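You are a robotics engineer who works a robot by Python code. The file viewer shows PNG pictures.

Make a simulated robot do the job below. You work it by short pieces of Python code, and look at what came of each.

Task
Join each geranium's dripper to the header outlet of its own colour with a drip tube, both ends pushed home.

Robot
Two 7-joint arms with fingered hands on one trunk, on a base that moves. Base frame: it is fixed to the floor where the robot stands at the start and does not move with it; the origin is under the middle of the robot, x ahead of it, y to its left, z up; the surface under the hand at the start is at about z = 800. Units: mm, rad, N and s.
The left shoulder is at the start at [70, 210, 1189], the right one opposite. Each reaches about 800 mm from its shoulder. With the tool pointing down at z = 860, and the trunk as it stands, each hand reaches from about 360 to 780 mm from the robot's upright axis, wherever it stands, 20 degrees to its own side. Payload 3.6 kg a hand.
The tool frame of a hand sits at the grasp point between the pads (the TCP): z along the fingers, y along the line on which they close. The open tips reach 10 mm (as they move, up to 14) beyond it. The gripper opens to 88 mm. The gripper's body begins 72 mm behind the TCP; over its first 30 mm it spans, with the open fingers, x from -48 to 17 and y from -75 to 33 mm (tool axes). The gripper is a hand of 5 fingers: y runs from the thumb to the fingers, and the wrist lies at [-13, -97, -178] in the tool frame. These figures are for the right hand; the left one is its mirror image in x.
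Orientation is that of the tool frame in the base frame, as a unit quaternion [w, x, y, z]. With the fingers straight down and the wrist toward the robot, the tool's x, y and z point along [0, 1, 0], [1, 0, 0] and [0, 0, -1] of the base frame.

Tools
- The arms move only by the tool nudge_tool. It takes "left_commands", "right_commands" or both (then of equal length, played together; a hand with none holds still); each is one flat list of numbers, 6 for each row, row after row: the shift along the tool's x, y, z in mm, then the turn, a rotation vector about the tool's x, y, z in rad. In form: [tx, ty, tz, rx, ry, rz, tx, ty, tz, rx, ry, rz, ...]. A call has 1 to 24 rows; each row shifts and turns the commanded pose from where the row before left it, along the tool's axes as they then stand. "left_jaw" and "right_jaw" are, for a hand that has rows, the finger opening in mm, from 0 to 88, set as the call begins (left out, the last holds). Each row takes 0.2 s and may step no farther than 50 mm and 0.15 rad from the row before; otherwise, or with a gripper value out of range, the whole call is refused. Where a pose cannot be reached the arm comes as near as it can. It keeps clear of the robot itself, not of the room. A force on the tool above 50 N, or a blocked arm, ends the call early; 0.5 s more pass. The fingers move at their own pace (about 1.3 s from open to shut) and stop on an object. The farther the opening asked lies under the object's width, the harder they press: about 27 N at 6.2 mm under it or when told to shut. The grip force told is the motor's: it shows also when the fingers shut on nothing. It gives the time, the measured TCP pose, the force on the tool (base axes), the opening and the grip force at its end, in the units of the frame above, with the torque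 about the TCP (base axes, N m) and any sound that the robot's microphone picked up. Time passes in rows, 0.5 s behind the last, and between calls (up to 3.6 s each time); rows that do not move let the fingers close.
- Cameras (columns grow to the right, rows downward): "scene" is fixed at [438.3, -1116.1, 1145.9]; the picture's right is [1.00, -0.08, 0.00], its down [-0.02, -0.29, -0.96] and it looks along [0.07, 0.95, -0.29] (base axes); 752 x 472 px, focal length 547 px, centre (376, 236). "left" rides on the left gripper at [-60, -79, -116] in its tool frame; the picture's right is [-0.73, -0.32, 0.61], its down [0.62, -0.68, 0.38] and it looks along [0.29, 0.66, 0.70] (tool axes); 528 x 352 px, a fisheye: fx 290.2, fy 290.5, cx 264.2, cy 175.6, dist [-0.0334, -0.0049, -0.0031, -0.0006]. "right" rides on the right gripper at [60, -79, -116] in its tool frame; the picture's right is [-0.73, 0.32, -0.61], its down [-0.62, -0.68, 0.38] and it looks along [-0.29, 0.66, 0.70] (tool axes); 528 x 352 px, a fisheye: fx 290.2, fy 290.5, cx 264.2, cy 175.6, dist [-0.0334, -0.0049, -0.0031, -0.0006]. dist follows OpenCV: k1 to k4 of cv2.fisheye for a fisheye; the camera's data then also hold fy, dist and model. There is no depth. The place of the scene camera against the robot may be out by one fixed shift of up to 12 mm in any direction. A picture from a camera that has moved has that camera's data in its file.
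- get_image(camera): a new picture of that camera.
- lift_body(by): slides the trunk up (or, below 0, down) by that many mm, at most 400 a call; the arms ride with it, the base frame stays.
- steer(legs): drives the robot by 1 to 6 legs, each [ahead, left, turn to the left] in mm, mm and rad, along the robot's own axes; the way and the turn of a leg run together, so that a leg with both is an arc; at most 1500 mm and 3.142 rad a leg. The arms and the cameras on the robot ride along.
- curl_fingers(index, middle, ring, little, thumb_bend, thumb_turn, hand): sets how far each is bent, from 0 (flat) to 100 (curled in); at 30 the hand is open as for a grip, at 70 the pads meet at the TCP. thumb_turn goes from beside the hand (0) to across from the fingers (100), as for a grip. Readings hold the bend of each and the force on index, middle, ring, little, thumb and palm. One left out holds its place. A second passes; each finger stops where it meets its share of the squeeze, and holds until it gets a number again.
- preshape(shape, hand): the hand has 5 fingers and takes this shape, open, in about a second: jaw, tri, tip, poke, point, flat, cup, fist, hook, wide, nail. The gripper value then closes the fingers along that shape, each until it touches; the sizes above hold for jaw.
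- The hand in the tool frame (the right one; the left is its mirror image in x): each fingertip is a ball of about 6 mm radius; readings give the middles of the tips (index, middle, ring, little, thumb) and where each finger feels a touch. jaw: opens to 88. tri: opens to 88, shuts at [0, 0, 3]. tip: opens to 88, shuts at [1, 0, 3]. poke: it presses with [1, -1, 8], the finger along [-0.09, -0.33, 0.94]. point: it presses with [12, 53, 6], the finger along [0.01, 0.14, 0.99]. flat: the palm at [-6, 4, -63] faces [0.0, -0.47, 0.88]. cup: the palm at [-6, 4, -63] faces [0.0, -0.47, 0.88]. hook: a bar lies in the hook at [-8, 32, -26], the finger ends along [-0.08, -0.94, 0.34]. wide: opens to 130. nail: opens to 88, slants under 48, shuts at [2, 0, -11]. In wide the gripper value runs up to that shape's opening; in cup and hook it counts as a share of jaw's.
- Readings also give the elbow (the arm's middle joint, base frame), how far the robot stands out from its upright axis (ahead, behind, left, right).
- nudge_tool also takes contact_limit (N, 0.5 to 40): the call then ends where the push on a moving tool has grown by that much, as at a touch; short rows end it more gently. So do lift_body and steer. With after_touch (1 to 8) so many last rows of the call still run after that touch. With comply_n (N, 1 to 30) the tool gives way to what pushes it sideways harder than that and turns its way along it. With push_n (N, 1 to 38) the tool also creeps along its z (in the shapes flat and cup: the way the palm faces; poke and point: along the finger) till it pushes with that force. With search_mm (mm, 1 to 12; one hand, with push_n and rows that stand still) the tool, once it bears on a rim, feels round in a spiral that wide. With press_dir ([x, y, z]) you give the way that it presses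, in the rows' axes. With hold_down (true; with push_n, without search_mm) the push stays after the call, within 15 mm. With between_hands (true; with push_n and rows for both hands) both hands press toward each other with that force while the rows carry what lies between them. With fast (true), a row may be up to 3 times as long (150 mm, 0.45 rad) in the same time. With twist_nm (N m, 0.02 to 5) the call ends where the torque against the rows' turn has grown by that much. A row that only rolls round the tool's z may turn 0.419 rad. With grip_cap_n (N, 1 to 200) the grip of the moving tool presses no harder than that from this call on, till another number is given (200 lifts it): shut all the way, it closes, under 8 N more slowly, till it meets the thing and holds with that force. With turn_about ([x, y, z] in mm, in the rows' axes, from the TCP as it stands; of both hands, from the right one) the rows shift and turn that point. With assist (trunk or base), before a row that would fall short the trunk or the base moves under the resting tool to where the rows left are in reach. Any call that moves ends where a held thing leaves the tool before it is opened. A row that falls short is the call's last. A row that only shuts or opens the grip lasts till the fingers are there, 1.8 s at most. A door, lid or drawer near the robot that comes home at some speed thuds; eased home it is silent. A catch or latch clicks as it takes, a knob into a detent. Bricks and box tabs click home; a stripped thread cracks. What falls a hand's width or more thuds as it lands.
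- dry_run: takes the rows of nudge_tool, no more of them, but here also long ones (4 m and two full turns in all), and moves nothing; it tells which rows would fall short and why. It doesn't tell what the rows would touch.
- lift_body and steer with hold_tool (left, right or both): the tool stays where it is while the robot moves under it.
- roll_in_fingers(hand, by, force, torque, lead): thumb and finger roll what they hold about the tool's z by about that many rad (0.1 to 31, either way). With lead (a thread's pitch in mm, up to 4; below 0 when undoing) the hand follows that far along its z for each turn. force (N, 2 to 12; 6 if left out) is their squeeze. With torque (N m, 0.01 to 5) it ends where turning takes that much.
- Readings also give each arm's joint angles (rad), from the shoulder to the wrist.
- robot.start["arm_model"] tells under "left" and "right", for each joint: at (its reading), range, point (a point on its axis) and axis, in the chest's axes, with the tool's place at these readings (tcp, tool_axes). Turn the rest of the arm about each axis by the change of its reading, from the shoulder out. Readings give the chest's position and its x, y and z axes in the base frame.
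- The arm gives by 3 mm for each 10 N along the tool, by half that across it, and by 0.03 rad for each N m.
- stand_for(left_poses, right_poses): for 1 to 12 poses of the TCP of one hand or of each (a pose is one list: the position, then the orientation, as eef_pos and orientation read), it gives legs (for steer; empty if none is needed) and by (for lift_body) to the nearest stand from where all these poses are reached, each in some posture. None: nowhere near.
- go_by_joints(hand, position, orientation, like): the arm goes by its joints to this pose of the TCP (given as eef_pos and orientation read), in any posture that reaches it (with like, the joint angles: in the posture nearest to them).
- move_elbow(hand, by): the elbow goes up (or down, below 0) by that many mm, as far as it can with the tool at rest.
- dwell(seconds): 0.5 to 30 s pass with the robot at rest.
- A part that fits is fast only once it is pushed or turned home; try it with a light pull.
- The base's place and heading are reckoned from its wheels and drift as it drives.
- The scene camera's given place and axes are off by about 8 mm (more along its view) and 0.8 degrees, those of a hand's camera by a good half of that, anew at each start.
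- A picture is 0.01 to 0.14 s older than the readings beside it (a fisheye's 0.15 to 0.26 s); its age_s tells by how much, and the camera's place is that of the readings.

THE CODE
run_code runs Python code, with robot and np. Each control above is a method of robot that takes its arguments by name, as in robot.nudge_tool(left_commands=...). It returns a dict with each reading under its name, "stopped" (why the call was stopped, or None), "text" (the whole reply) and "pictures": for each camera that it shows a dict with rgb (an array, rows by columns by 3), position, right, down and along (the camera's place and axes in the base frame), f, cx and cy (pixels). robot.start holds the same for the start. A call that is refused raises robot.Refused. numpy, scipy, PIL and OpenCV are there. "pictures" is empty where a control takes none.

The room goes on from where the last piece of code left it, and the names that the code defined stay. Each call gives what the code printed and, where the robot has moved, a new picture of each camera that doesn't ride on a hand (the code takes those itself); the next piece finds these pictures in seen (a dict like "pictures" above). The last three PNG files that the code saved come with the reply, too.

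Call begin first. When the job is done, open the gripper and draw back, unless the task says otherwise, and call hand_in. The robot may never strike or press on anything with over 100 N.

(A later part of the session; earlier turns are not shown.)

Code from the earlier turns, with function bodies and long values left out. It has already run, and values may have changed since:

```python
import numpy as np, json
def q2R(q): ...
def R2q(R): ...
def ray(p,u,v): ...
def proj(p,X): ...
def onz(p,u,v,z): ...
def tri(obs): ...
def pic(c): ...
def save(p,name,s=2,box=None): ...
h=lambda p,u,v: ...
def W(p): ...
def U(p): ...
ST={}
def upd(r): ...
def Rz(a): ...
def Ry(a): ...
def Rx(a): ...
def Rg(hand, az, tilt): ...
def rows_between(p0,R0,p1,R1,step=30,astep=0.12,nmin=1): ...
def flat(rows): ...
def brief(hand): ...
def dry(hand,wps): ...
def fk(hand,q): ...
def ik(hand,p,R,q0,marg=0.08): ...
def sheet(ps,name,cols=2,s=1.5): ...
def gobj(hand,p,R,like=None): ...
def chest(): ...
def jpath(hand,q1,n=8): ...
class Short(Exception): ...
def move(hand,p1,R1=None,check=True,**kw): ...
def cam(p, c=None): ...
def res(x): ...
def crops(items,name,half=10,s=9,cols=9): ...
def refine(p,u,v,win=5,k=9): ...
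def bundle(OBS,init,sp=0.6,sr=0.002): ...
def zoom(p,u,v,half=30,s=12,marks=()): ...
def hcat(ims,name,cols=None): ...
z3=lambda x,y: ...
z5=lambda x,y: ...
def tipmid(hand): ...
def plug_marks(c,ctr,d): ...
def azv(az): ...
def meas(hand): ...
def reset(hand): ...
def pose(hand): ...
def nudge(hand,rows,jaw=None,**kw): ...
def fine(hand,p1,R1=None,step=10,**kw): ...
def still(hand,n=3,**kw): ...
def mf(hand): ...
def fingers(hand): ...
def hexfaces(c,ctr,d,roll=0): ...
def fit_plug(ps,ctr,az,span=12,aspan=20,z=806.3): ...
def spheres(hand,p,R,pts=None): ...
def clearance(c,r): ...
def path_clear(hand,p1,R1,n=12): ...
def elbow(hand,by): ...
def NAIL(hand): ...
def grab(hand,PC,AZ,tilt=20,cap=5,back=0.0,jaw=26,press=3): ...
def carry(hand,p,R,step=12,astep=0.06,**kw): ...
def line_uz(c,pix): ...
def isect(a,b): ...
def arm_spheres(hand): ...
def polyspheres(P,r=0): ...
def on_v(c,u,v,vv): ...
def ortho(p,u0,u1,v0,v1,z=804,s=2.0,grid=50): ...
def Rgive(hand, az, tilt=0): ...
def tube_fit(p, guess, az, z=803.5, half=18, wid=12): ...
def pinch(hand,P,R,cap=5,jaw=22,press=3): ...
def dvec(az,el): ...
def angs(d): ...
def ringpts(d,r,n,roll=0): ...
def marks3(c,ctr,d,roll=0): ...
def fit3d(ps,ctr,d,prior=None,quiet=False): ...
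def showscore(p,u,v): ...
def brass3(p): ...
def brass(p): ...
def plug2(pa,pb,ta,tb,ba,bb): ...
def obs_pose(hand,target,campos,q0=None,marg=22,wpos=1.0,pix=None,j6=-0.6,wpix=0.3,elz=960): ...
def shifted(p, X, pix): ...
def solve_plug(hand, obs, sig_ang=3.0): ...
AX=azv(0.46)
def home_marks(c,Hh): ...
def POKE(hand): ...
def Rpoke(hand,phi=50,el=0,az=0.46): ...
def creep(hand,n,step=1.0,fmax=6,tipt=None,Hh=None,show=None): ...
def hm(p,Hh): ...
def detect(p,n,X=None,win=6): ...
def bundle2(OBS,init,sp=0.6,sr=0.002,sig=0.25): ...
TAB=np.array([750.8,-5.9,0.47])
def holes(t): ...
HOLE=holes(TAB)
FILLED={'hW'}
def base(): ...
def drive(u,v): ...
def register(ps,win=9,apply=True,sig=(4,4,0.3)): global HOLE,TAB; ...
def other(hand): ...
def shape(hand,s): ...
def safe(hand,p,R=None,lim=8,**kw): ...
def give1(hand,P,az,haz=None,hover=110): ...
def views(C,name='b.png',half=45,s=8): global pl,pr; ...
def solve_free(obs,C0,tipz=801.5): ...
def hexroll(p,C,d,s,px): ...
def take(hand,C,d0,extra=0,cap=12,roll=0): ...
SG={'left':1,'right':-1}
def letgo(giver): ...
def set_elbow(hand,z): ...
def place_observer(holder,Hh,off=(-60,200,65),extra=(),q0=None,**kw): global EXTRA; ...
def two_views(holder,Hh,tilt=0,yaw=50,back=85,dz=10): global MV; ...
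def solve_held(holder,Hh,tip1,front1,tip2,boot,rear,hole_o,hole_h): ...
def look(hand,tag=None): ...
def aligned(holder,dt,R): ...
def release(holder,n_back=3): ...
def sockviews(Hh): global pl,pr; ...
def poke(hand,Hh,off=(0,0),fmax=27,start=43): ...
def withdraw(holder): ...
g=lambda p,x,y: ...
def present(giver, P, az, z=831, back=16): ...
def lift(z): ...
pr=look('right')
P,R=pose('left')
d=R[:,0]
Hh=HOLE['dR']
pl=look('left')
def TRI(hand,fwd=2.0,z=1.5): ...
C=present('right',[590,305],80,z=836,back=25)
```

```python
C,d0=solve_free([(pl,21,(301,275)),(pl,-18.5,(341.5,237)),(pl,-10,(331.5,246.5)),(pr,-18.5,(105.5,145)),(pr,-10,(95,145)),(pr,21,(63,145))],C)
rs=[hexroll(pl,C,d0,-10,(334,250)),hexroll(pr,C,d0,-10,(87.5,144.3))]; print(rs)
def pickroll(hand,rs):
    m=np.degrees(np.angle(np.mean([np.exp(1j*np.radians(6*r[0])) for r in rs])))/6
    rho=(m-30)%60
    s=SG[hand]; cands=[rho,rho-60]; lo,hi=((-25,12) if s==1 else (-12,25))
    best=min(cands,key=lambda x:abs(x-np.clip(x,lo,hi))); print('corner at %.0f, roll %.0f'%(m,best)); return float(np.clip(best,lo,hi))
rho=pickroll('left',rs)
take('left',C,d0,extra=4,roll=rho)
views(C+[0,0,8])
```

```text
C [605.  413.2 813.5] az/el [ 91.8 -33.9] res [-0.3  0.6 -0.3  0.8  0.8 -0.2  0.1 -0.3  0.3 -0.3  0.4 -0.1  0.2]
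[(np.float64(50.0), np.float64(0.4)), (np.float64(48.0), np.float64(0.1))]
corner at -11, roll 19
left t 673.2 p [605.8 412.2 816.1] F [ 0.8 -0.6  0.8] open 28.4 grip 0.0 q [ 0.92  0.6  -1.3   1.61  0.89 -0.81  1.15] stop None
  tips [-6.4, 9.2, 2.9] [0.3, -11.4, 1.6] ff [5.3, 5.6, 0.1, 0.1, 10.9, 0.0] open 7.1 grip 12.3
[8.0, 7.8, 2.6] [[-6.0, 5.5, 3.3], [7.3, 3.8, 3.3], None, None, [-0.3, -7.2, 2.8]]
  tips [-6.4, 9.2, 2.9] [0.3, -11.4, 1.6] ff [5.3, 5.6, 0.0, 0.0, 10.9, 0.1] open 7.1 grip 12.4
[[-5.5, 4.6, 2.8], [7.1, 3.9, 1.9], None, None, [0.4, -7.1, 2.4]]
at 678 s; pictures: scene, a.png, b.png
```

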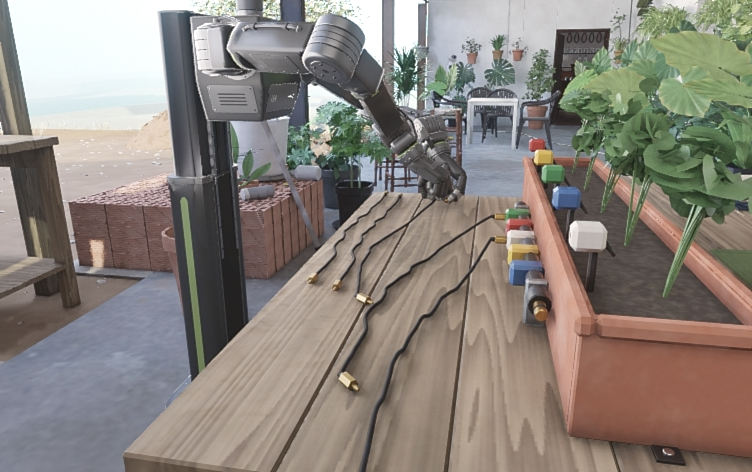

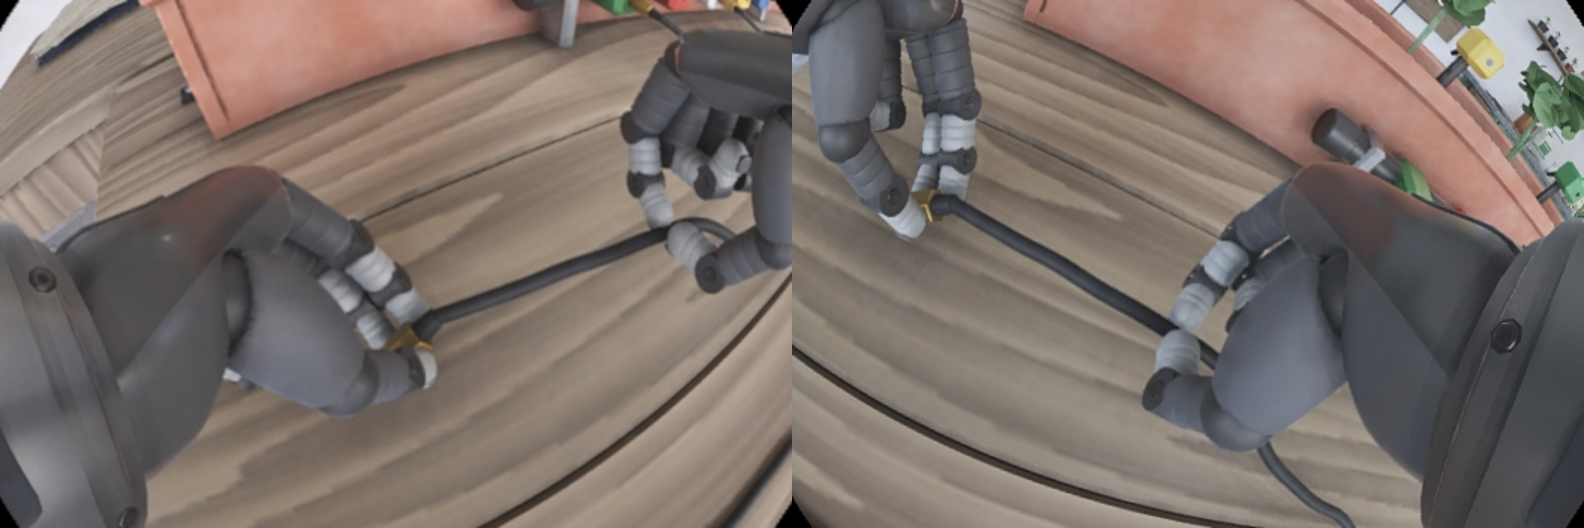

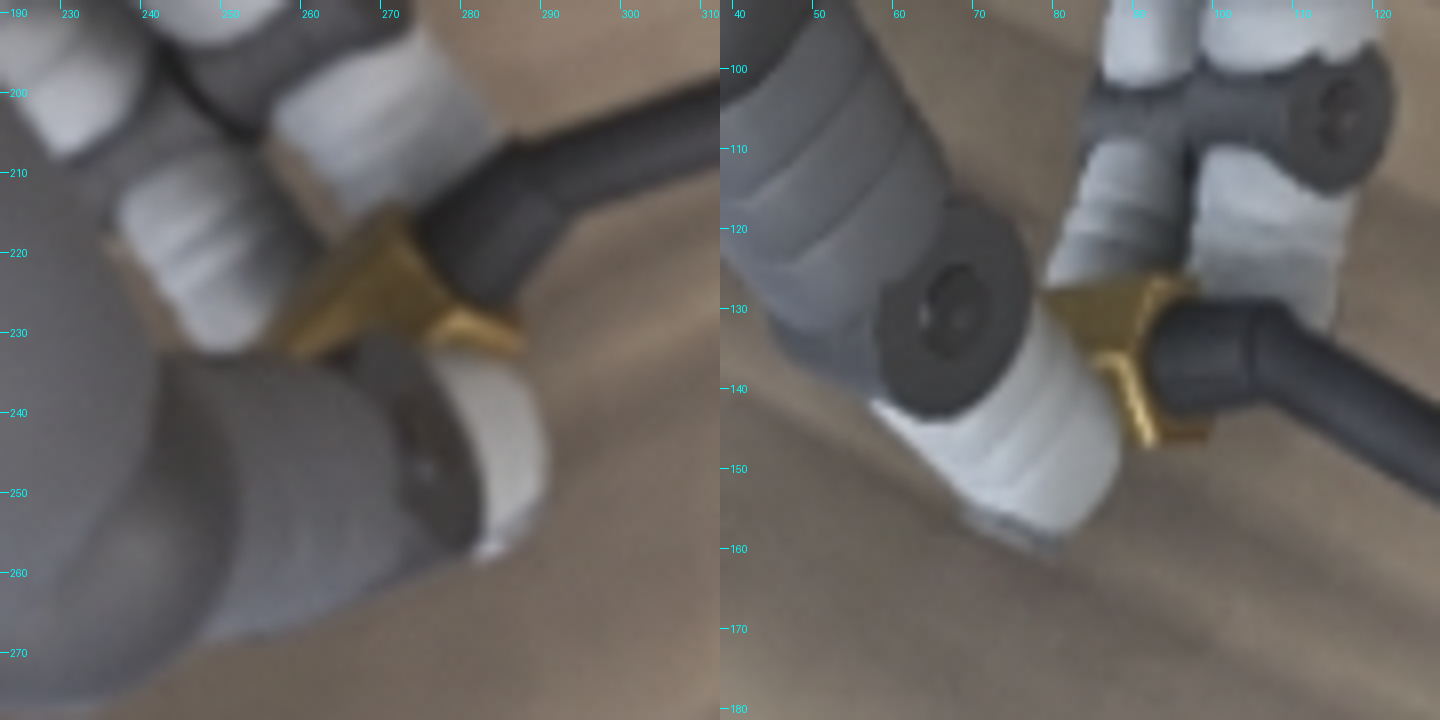

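```python
letgo('right'); move('right',[560,140,960],Rg('right',-45,10)); set_elbow('right',1070)
carry('left',[600,450,880],Rg('left',50,-5)); carry('left',[600,470,915],Rg('left',10,0))
lift(1240)
drive(100,260); drive(139,260); fingers('left'); print(ST.get('left_touch'))
pl=look('left'); pr=look('right'); register([pl,pr]); brief('left')
hcat([zoom(pl,275,222,half=30,s=12)],'b.png')
Hh=HOLE['dR']
p,R=place_observer('left',Hh,off=(-70,200,50))
```

```text
right t 683.5 p [562.6 140.3 961.1] F [ 1.2  0.1 -0.4] open 35.8 grip 0.0 q [ 1.89  1.2  -2.09  2.09  1.28 -0.7   0.17] stop None
   err 2.8 mm 0.1 deg
elbow [ 260.  -97. 1075.] [ 0.72  1.11 -0.69  2.09  1.15 -1.15 -0.04] None
left t 688.7 p [599.  449.6 880.4] F [ 0.  -0.8  0.2] open 6.6 grip 12.3 q [ 1.16  0.71 -1.41  1.76  1.08 -0.88  0.42] stop None
   err 1.2 mm 0.1 deg
  tips [-6.4, 9.2, 2.9] [0.3, -11.4, 1.6] ff [5.3, 5.3, 0.1, 0.1, 10.4, 0.0] open 6.6 grip 12.3
left t 691.4 p [600.7 469.8 914.7] F [-0.1 -0.2 -0.5] open 6.8 grip 12.3 q [ 1.23  0.7  -1.35  1.56  1.69 -1.03 -0.67] stop None
   err 0.8 mm 0.4 deg
  tips [-6.4, 9.2, 2.9] [0.3, -11.4, 1.6] ff [5.1, 5.9, 0.0, 0.0, 11.1, 0.0] open 6.8 grip 12.3
chest [  71.  375. 1238.] None
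base [100.2 256.7] 0.002 None
base [138.1 263.2] -0.002 None
  tips [-6.4, 9.2, 2.9] [0.4, -12.8, 1.2] ff [3.7, 4.3, 0.0, 0.0, 8.1, 0.0] open 7.3 grip 9.0
[[-5.7, 5.3, 2.4], [7.1, 4.0, 3.9], None, None, [1.1, -6.8, 3.2]]
register ['dR', 'hR', 'hY', 'dY'] shift [ 0.15 -2.88  0.05] res 0.6
left t 699.3 p [673.3 351.8 973.2] F [-0.1  0.5 -0.9] open 7.3 grip 9.0 q [ 1.25  0.7  -1.37  1.57  1.71 -1.03 -0.67] stop None
obs right tcp [ 791.  252. 1069.] cam-target [ -85. -214.   51.] uv [130. 116.] elbow [ 418.   -3. 1019.] q [ 0.67  0.21 -0.38  1.37  1.63 -0.87 -2.2 ] pen 1
(21, 61) every row is in reach
at 699 s; pictures: scene, b.png
```

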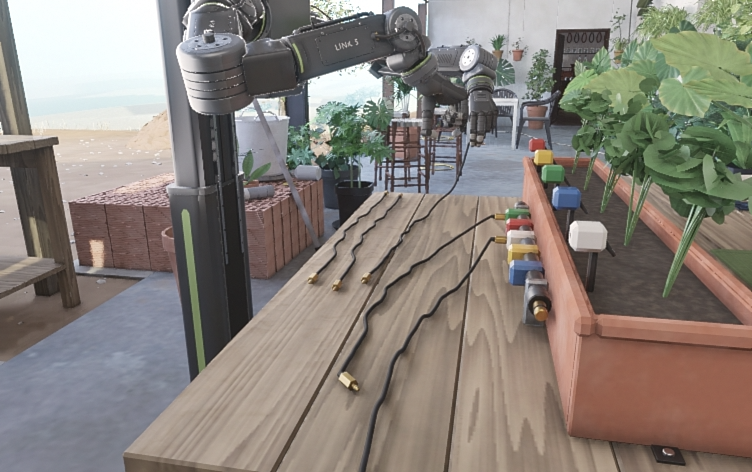

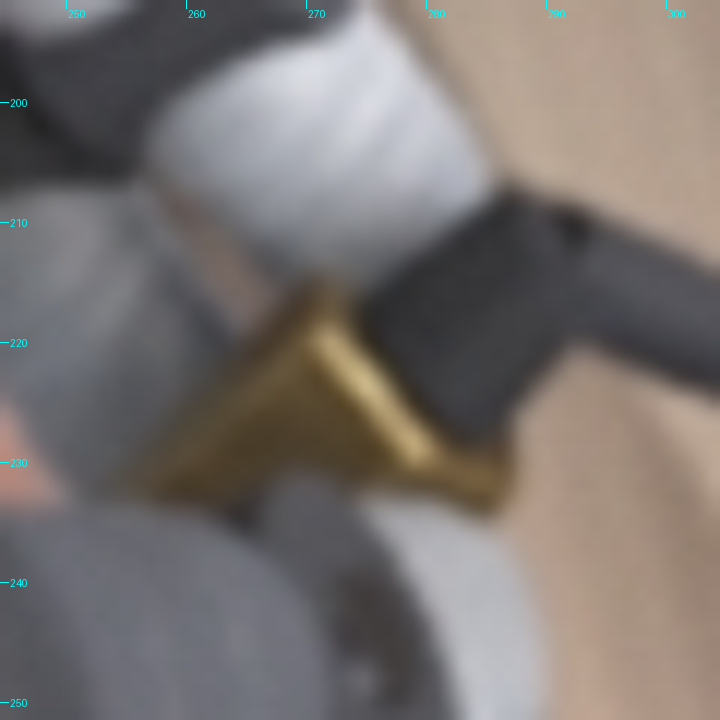

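```python
def clearance(c,r):
    def box(lo,hi): 
        e=np.maximum(np.array(lo)-c,c-np.array(hi)); return (np.linalg.norm(np.maximum(e,0)) if e.max()>0 else e.max())-r
    return np.array([box((390,-600,700),(1300,570,815)),box((748,-290,800),(800,250,868)),box((788,-460,800),(1000,450,925)),box((798,-400,920),(850,390,987)),box((860,-480,1020),(1000,480,1250))])
move('right',p,R)
two_views('left',Hh,tilt=4,back=100)
```

```text
right t 702.5 p [ 790.9  253.5 1067.8] F [ 0.5  0.8 -0.3] open 35.8 grip 0.1 q [ 0.78  0.41 -0.7   1.4   1.94 -0.64 -2.25] stop None
   err 2.3 mm 0.2 deg
hole in observer [124. 124.]
hole in observer [123.8 124. ]
left t 711.2 p [745.9 352.6 973.7] F [ 0.6  0.4 -0.1] open 7.4 grip 8.6 q [ 1.59  0.45 -1.94  1.09  2.38 -0.92 -1.3 ] stop None
  tips [-7.3, 9.2, 3.5] [-1.4, -12.2, 1.9] ff [3.8, 4.5, 0.0, 0.0, 8.0, 0.0] open 7.4 grip 8.6
at 711 s; pictures: scene, b.png, a.png
```

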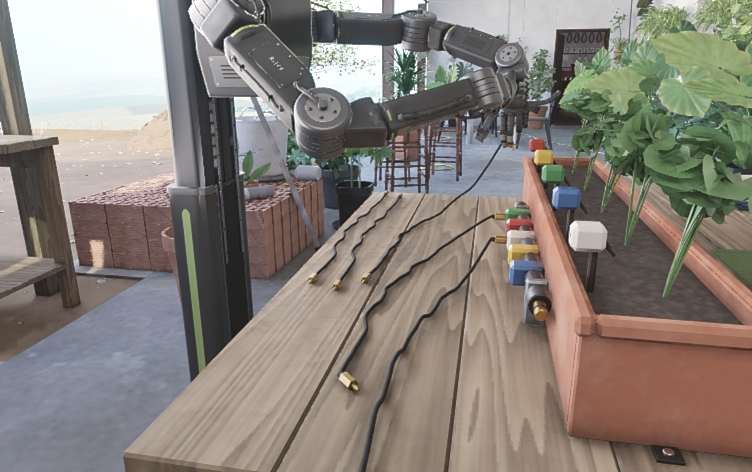

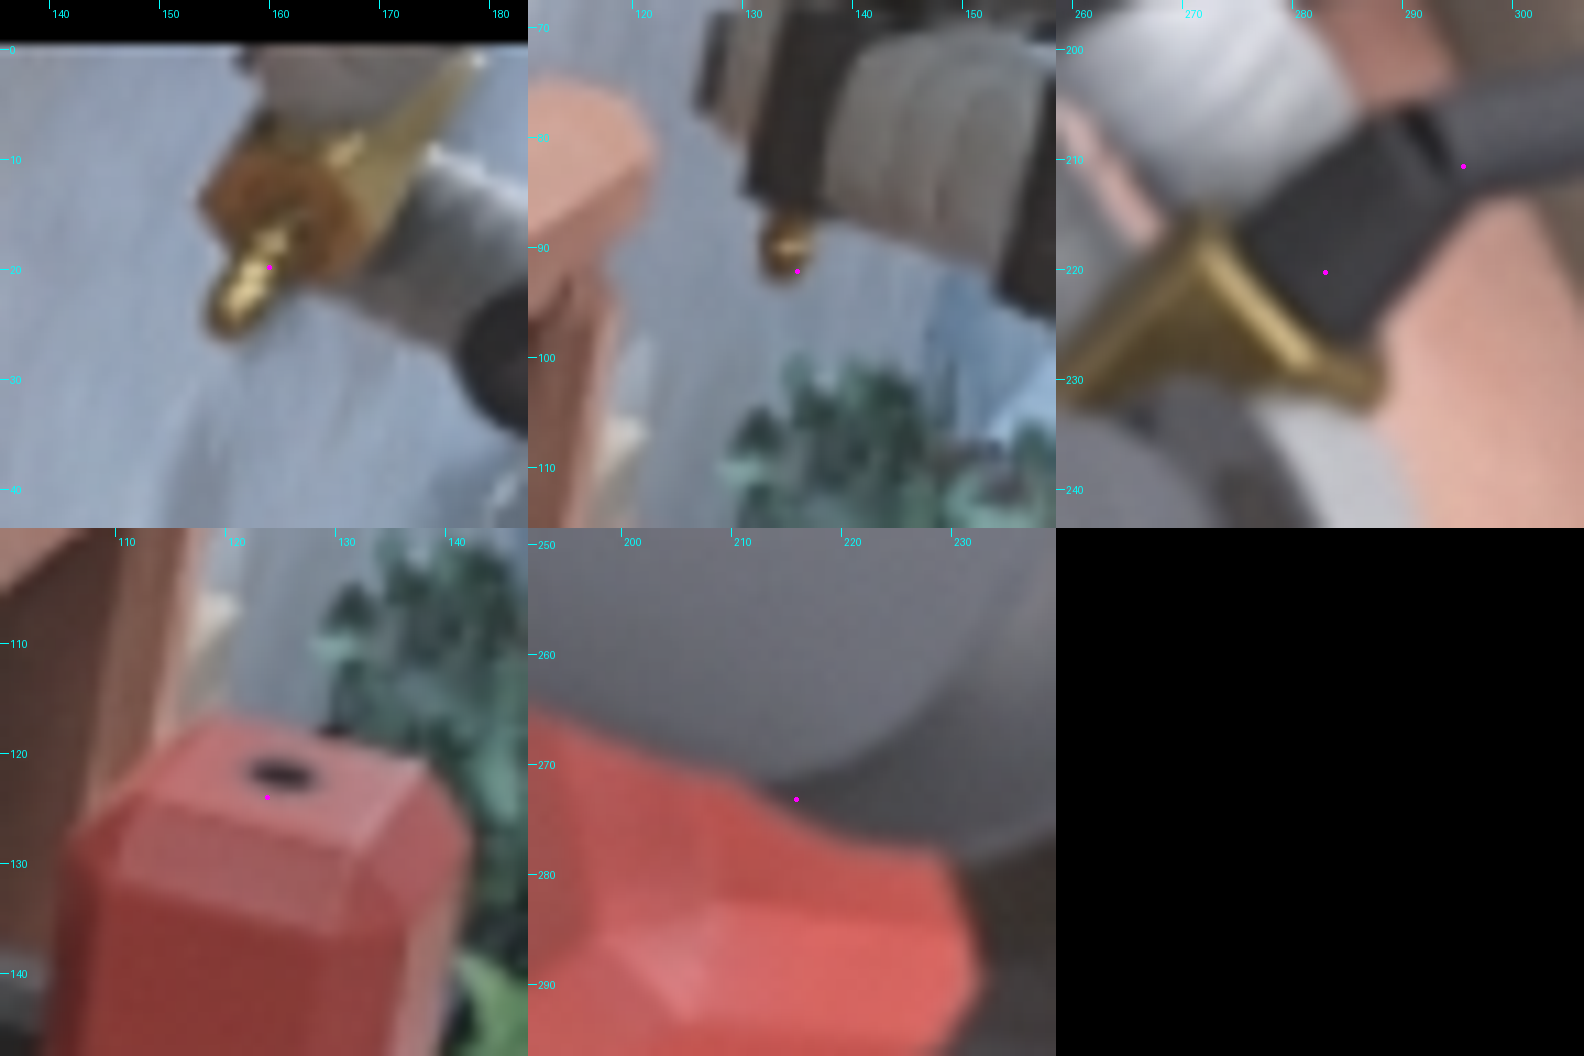

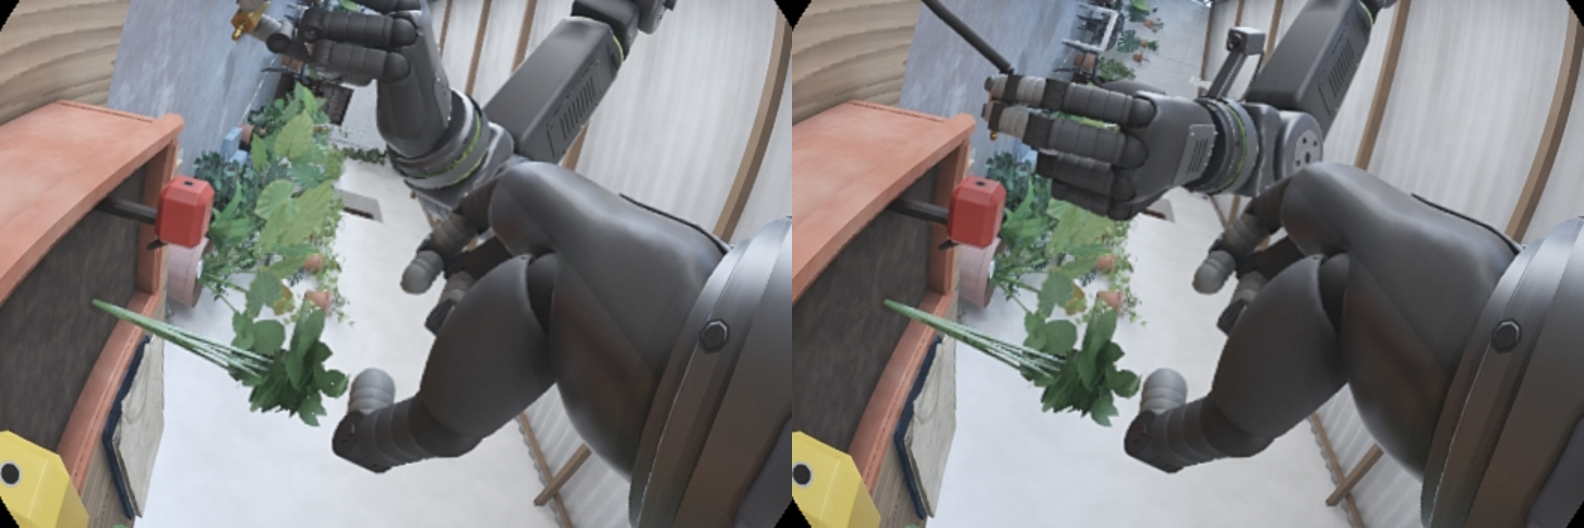

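```python
def own_hole(holder,name,po,hole_o,back=72):
    Hh=HOLE[name]; R=pose(holder)[1]
    fine(holder,Hh+[-back,0,3],R); still(holder,2); ph=look(holder); uv=detect(ph,name,win=7)
    if uv is None: print('hole not found'); hcat([zoom(ph,*proj(cam(ph),Hh),half=24,s=11,marks=[proj(cam(ph),Hh)])],'c.png'); return Hh
    c=cam(ph); c['position']=c['position']+pose(holder)[0]-meas(holder)[0]
    X,e=tri([(c,*uv),(cam(po),*hole_o)]); o,d=ray(c,*uv); X=o+d*((X-o)@d)
    print('hole by both',(X-Hh).round(1),e.round(1)); return X
def lineup(holder,Hh,tipt,dt,n=12,fmax=9):
    Rn=aligned(holder,dt,pose(holder)[1])
    fine(holder,Hh-14*AX-Rn@tipt,Rn,step=8); fine(holder,Hh-3*AX-Rn@tipt,Rn,step=4)
    return creep(holder,n,1.2,fmax,tipt,Hh,show=[1,4])
Hx=own_hole('left','dR',MV[1][0],(125.1,121.9))
tipt,dt,co=solve_held('left',Hx,(156.2,24.8),(161,15.5),(133.4,93),(291.5,210.5),(280.5,221.5),(125.1,121.9),None)
```

```text
hole by both [-1.8  0.7  0.6] [0. 0.]
in tool: C [ 4.1 -1.2  2.5] tip [24.9 -3.9  3.6] yaw/pitch [-7.5  3.2] res [-0.3  0.2  0.3 -0.  -0.1  0.2 -0.1  0.4  0.2 -0.9]
observer shift [-0.  0. -0.] own shift [0. 0. 0.] meas-est [-0.4 -0.2  0.1]
at 713 s; pictures: scene
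```

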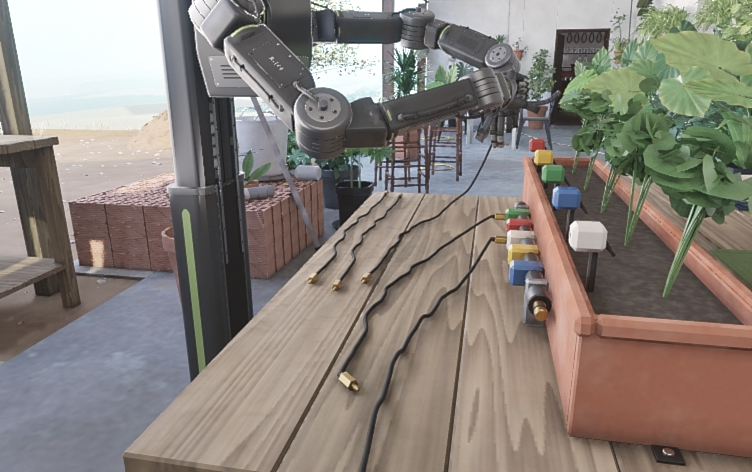

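```python
r=lineup('left',Hx,tipt,dt,n=12,fmax=7)
pr=look('right'); pl=look('left'); hcat([zoom(pr,*proj(co,Hx),half=30,s=12,marks=[proj(co,np.array([Hx-25*AX,Hx]))]),zoom(pl,275,222,half=30,s=12)],'b.png'); brief('left')
```

```text
meas [ 0.3 -0.9  2.2] F [-0.2  0.3 -0.2] ff [3.4 4.9 8. ] tips [6.6, 6.5, 2.9] [-1.3, -10.1, 2.6] 
meas [ 0.3 -0.8  2.2] F [-0.3 -0.1 -0.5] ff [3.6 4.7 8. ] tips [6.5, 8.8, 3.4] [-1.3, -10.1, 2.6] 
meas [1.  0.  1.5] F [0.1 0.2 0.2] ff [3.4 4.6 8. ] tips [6.5, 8.8, 3.4] [-1.3, -10.1, 2.6] 
meas [ 2.4 -0.4  0.8] F [-0.9 -0.6 -0.1] ff [3.9 4.7 7.7] tips [6.5, 8.8, 3.4] [-1.3, -10.1, 2.6] 
meas [ 3.3 -1.6  1.4] F [-1.8 -0.7 -0.4] ff [ 6.2  6.4 10.4] tips [7.8, 7.9, 3.8] [-0.8, -10.2, 2.2] 
meas [ 3.8 -1.7  1. ] F [-3.7 -1.2 -0.6] ff [ 6.2  6.1 10. ] tips [7.8, 7.9, 3.8] [-0.8, -10.2, 2.2] 
meas [ 5.  -1.6  0.9] F [-4.9 -1.2 -0.5] ff [ 5.7  6.1 10.4] tips [7.8, 7.9, 3.8] [-0.8, -10.2, 2.2] 
meas [ 6.6 -1.3  0.8] F [-5.1 -1.  -0.6] ff [ 6.2  6.3 10. ] tips [7.8, 7.9, 3.8] [-0.8, -10.2, 2.2] 
meas [ 7.4 -0.8  2.2] F [-7.7 -1.3 -0.8] ff [ 6.8  6.3 10.3] tips [7.8, 7.9, 3.8] [-0.8, -10.2, 2.2] 
left t 724.2 p [777.2 349.7 974.1] F [-8.4 -1.7 -0.5] open 6.7 grip 12.2 q [ 1.49  0.25 -1.82  0.63  2.41 -1.21 -1.54] stop None
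at 724 s; pictures: scene, b.png
```

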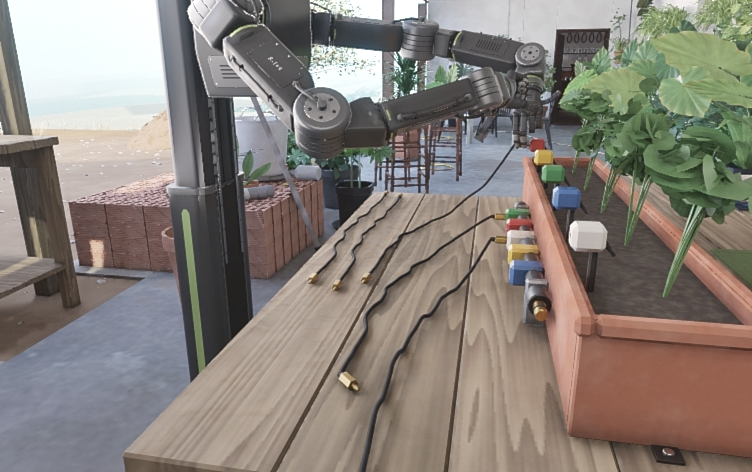

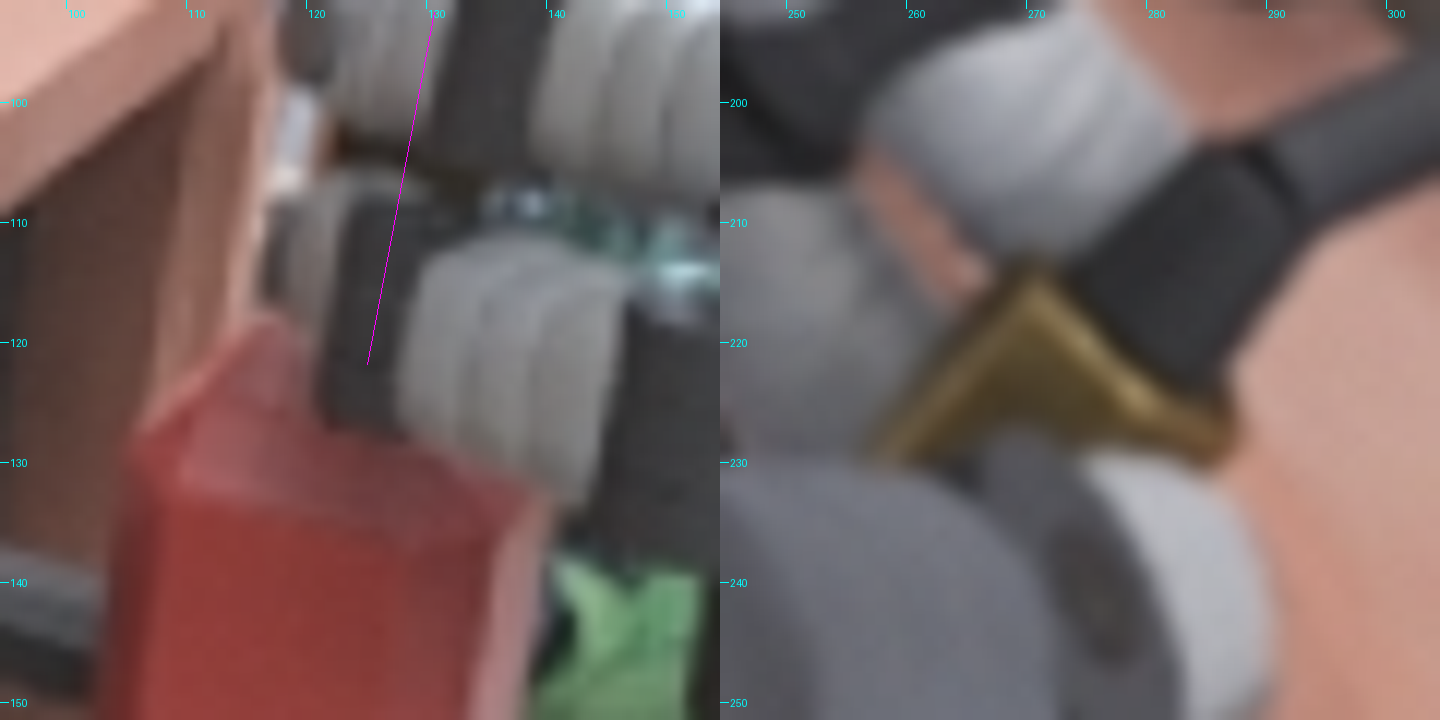

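```python
def to_poke(holder,Hh,phi=55):
    s=SG[holder]
    move(holder,pose(holder)[0]+[-40,s*15,15],quiet=True); shape(holder,'poke')
    R=Rpoke(holder,phi,-8,az=TAB[2]); p=Hh-55*AX-R@POKE(holder)
    safe(holder,p+[-15,s*5,20],R,lim=0); fine(holder,p,R); still(holder); brief(holder); sockviews(Hh)
r=creep('left',7,1.2,12.5,tipt,Hx,show=[0,1,4])
release('left'); to_poke('left',Hx)
```

```text
meas [ 7.8 -0.6  2.3] F [-9.  -1.2 -0.6] ff [ 7.2  6.  11.2] tips [-8.1, 9.9, 3.2] [7.8, 7.9, 3.8] [-0.8, -10.2, 2.2] 
meas [ 8.5 -0.3  1.4] F [-10.8  -1.1  -0.6] ff [ 7.4  6.2 11.1] tips [-8.1, 9.9, 3.2] [7.8, 7.9, 3.8] [-0.8, -10.2, 2.2] 
meas [ 8.5 -0.6  0.8] F [-12.2  -0.3  -0.3] ff [ 7.5  5.8 11.5] tips [-8.1, 9.9, 3.2] [7.8, 7.9, 3.8] [-0.8, -10.2, 2.2] 
meas [12.4  1.   0.3] F [-5.5 -0.3 -0.4] ff [ 5.3  5.1 10.2] tips [-7.8, 7.5, 2.9] [7.2, 7.0, 3.2] [-0.3, -9.6, 2.2] 
meas [12.6  1.1  0.4] F [-5.3 -0.7 -0.6] ff [ 5.5  5.5 10.1] tips [-7.8, 7.5, 2.9] [7.2, 7.0, 3.2] [-0.3, -9.6, 2.2] 
meas [14.8  1.1  0.3] F [-7.4 -1.1 -0.2] ff [ 5.4  5.9 10. ] tips [-7.8, 7.5, 2.9] [7.4, 6.7, 3.2] [0.1, -8.5, 1.6] 
meas [14.7 -0.7  0.6] F [-9.3  0.1  0.4] ff [ 4.5  5.7 10.1] tips [-7.8, 7.5, 2.9] [6.8, 6.6, 2.8] [-1.1, -10.2, 1.9] 
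eased to [-4.71 -0.77 -0.08]
left t 743.8 p [715.9 356.4 995. ] F [ 0.2 -0.7 -1.8] open 0.3 grip 0.1 q [ 1.7   0.76 -2.07  1.87  1.11 -0.39 -1.33] stop None
   err 1.8 mm 0.3 deg
left t 746.1 p [732.8 351.2 973.6] F [ 0.9 -0.5 -0.7] open 0.3 grip 0.1 q [ 1.65  0.7  -2.08  1.77  1.13 -0.34 -1.36] stop None
at 746 s; pictures: scene, a.png, b.png
```

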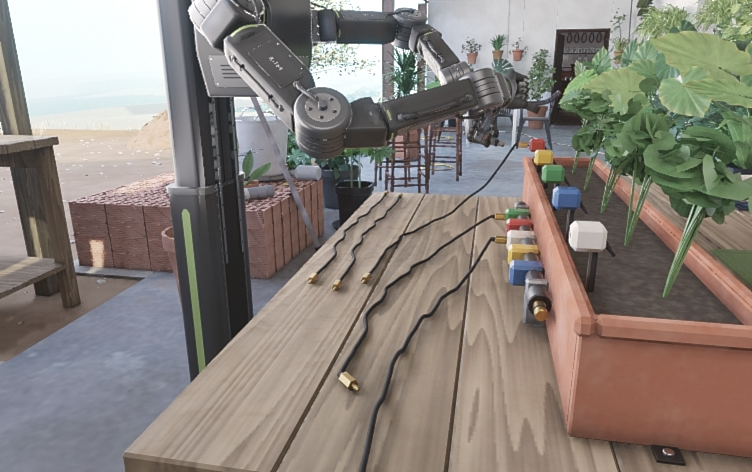

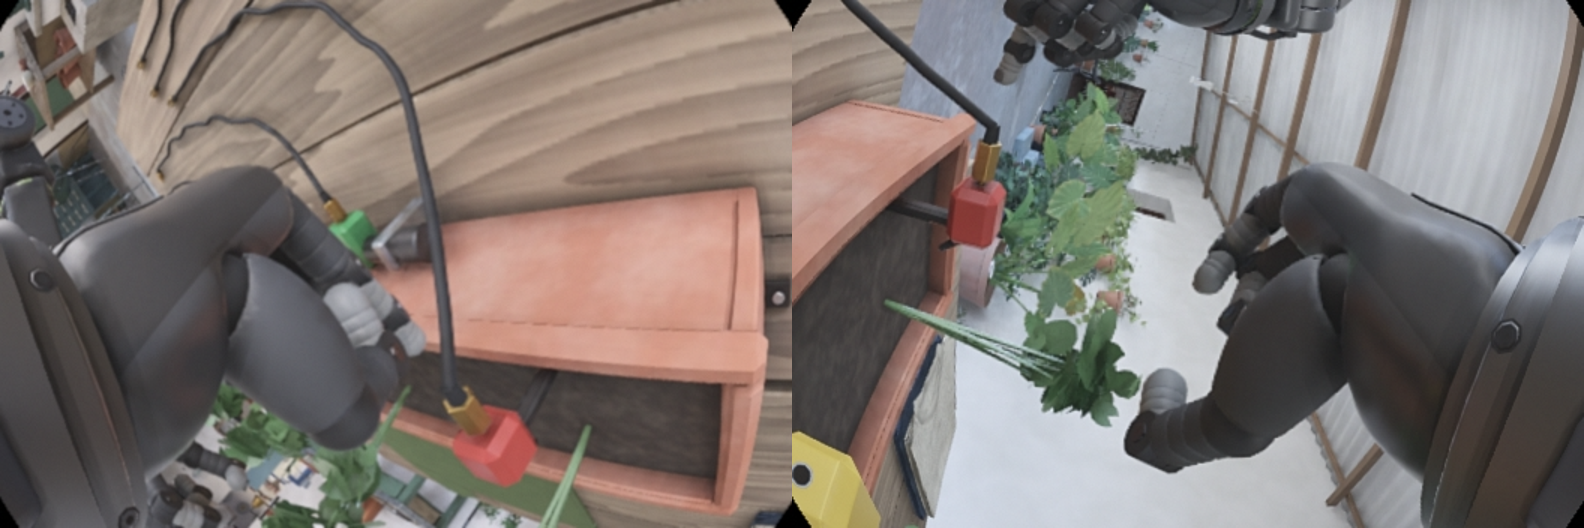

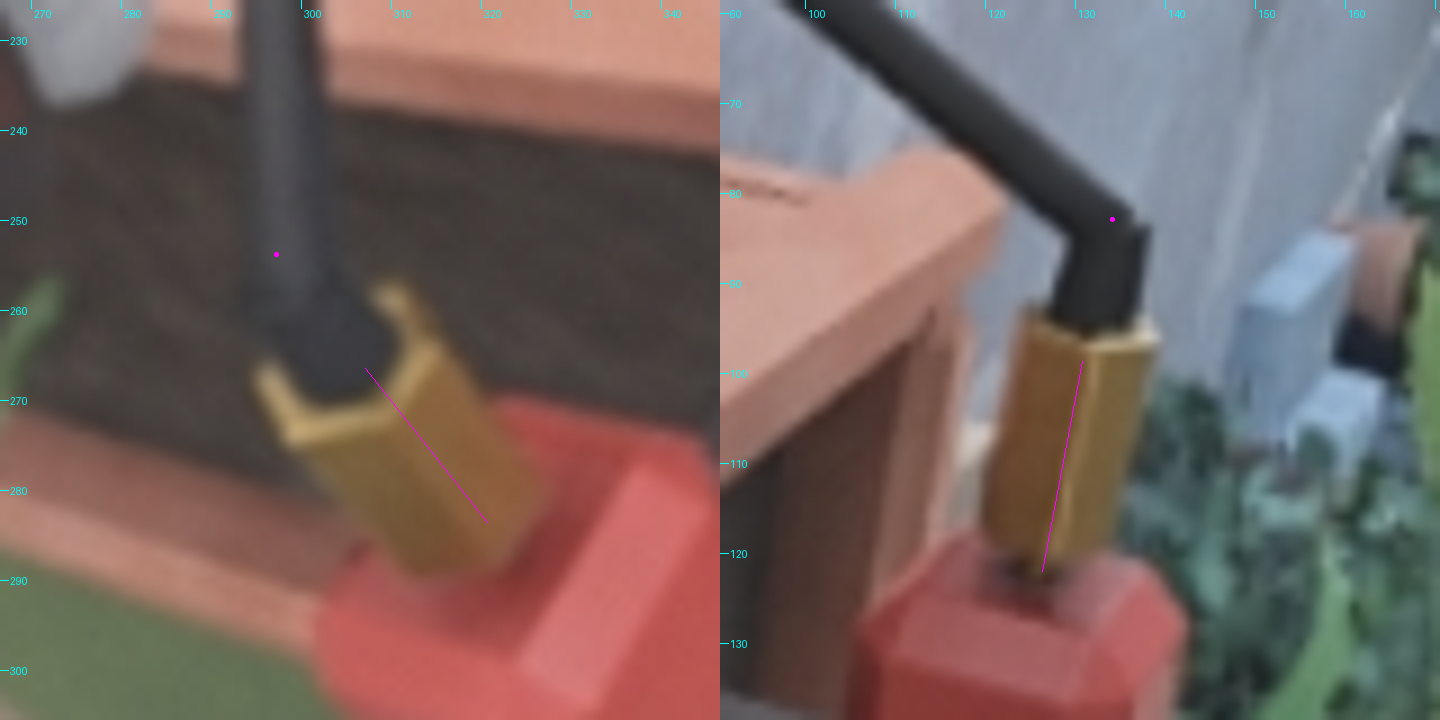

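```python
def poke(hand,Hh,off=(0,0),fmax=25,start=43):
    R=pose(hand)[1]; T_=POKE(hand)
    fine(hand,Hh-start*AX+[0,off[0],off[1]]-R@T_,R,step=3)
    r=nudge(hand,[list(R.T@(AX*1.0))+[0,0,0]]*14,contact_limit=3); print('touch at',(meas(hand)[0]+R@T_-Hh).round(1),bool(r['stopped']))
    for i in range(20):
        r=nudge(hand,[list(R.T@(AX*1.3))+[0,0,0]]+[[0]*6]*2); F=mf(hand); P,Rm=meas(hand); tip=np.array(ST[hand+'_fingertips'][0])
        X=P+Rm@tip-Hh; print('ball',X.round(1),'F',F.round(1),tip,r['stopped'] or '')
        if r['stopped'] or -F[0]>fmax or np.hypot(*X[1:])>10 or X[0]>-27: break
    still(hand,2)
    nudge(hand,[list(R.T@(-AX*6))+[0,0,0]]*6); reset(hand); still(hand)
poke('left',Hx,(0,0))
sockviews(Hx)
```

```text
touch at [-32.7  -0.9   0.1] True
ball [-38.2  -0.6  -1.2] F [-3.4 -0.1 -0.4] [-2.4  1.4  2.9] 
ball [-36.8   0.5   0.5] F [-4.5 -0.7 -0.6] [-1.8 -0.5  3.3] 
ball [-37.5  -0.7   2. ] F [-5.9 -0.3 -0.2] [-1.5  0.2  1.6] 
ball [-34.5  -0.8   0.2] F [-8.4  0.   0.6] [-1.8  1.6  3.9] 
ball [-34.1  -0.7   0.1] F [-11.    0.1  -0.1] [-1.8  1.6  3.9] 
ball [-36.4  -3.3   1.7] F [-11.8  -0.2  -0.5] [-0.8  2.2  2.6] 
ball [-32.2   0.2   2.2] F [-13.3  -0.9  -0.7] [-1.9 -2.4  2.4] 
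ball [-32.2  -3.7  -0.1] F [-11.8   0.2  -0.2] [-1.3  3.4  3.4] 
ball [-30.1  -1.    0.7] F [-12.7  -0.2   0. ] [-2.  -0.5  2.9] 
ball [-29.9  -0.8   0.7] F [-16.3  -0.3  -1.2] [-2.  -0.5  2.9] 
ball [-29.7  -1.1   0.6] F [-19.2   0.3  -0.4] [-2.  -0.5  2.9] 
ball [-31.2  -1.5   1.3] F [-21.3  -0.2  -0.8] [-2.  -0.5  2.9] 
ball [-31.9  -2.3   0.4] F [-23.2  -0.2  -0.2] [-2.4  1.   2.7] 
ball [-31.8  -1.6   0.7] F [-24.7  -0.7  -0.3] [-2.4  1.   2.7] 
ball [-30.9  -1.1  -1.7] F [-26.6  -0.6   0.4] [-2.5  1.8  3.1]
at 767 s; pictures: scene, a.png, b.png
```

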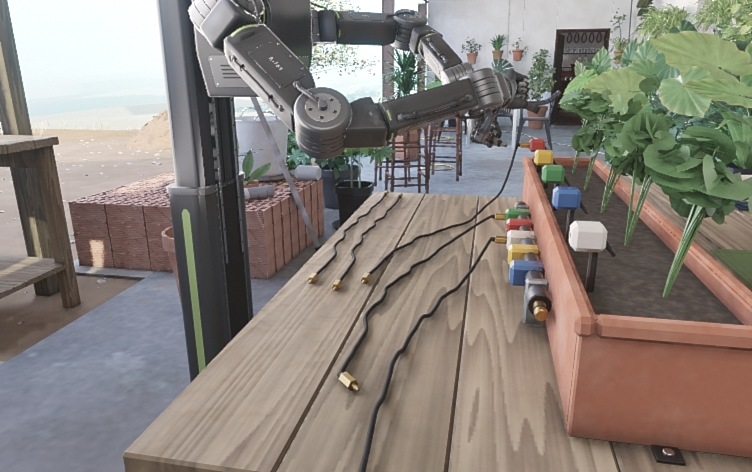

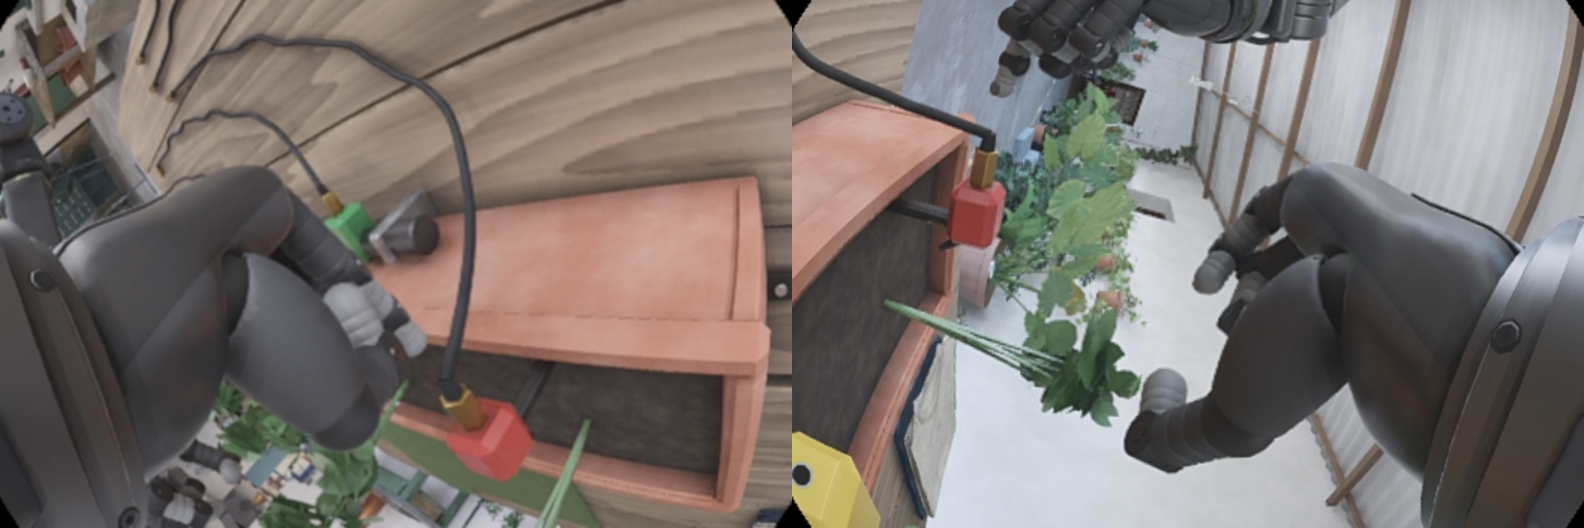

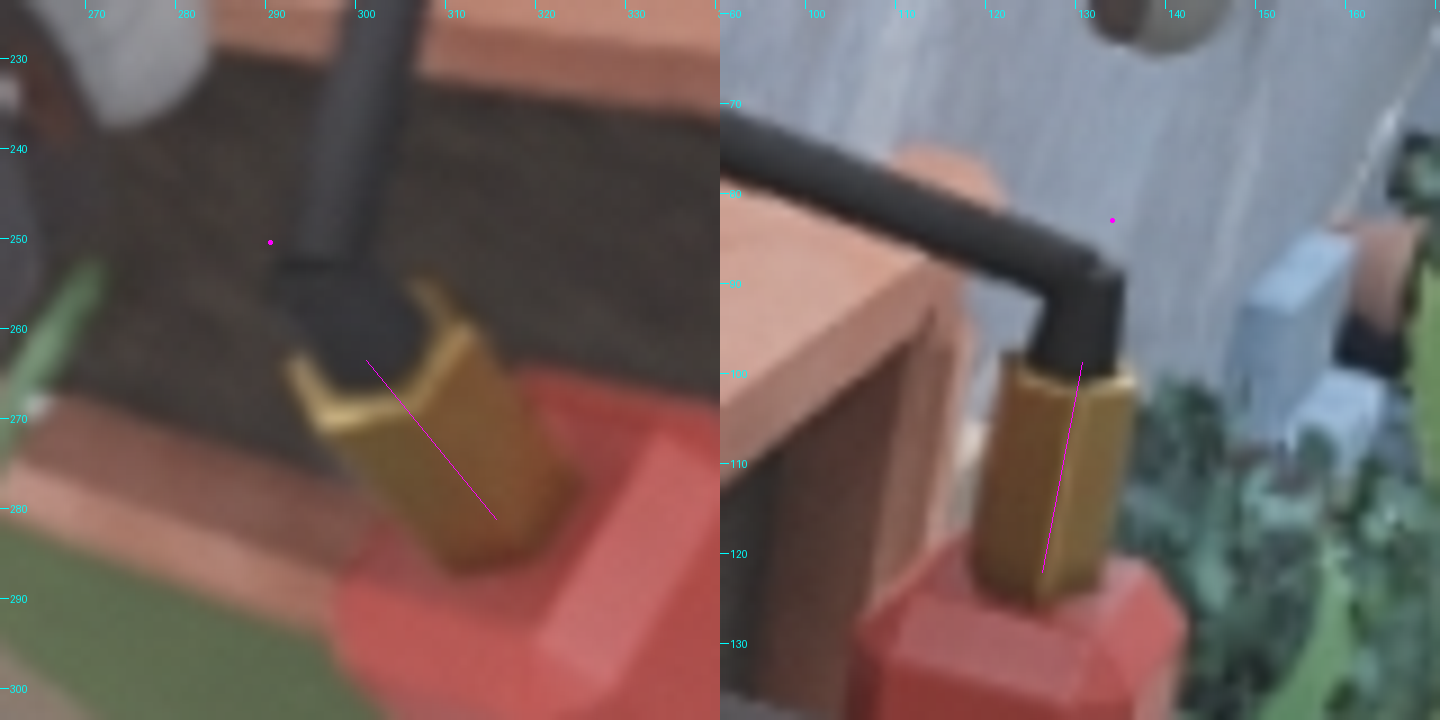

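```python
FILLED.add('dR')
import inspect
names=[k for k,v in globals().items() if inspect.isfunction(v)]
print(names)
```

```text
['q2R', 'R2q', 'ray', 'proj', 'onz', 'tri', 'pic', 'save', 'h', 'W', 'U', 'upd', 'pose', 'Rz', 'Ry', 'Rx', 'Rg', 'rows_between', 'flat', 'brief', 'nudge', 'move', 'dry', 'least_squares', 'fk', 'ik', 'look', 'sheet', 'gobj', 'chest', 'jpath', '_move', 'refine', 'cam', 'res', 'crops', 'bundle', 'zoom', 'hcat', 'z3', 'z5', 'tipmid', 'fine', 'plug_marks', 'azv', 'meas', 'reset', 'still', 'mf', 'fingers', 'minimize', 'brass', 'hexfaces', 'fit_plug', 'grab', 'spheres', 'clearance', 'arm_spheres', 'obs_pose', 'path_clear', 'elbow', 'NAIL', 'carry', 'line_uz', 'isect', '_as', 'polyspheres', 'on_v', 'ortho', 'Rgive', 'tube_fit', 'pinch', 'brass3', 'dvec', 'angs', 'ringpts', 'marks3', 'fit3d', 'showscore', 'TRI', 'plug2', 'shifted', 'solve_plug', 'creep', 'home_marks', 'POKE', 'Rpoke', 'hm', 'detect', 'bundle2', 'holes', 'base', 'drive', 'register', 'other', 'shape', 'safe', 'give1', 'views', 'solve_free', 'hexroll', 'take', 'letgo', 'set_elbow', 'place_observer', 'two_views', 'solve_held', '_look', 'aligned', 'release', 'sockviews', 'poke', 'withdraw', 'g', 'present', 'lift', 'pickroll', 'own_hole', 'lineup', 'to_poke']
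at 767 s; pictures: none, as the robot has not moved
```

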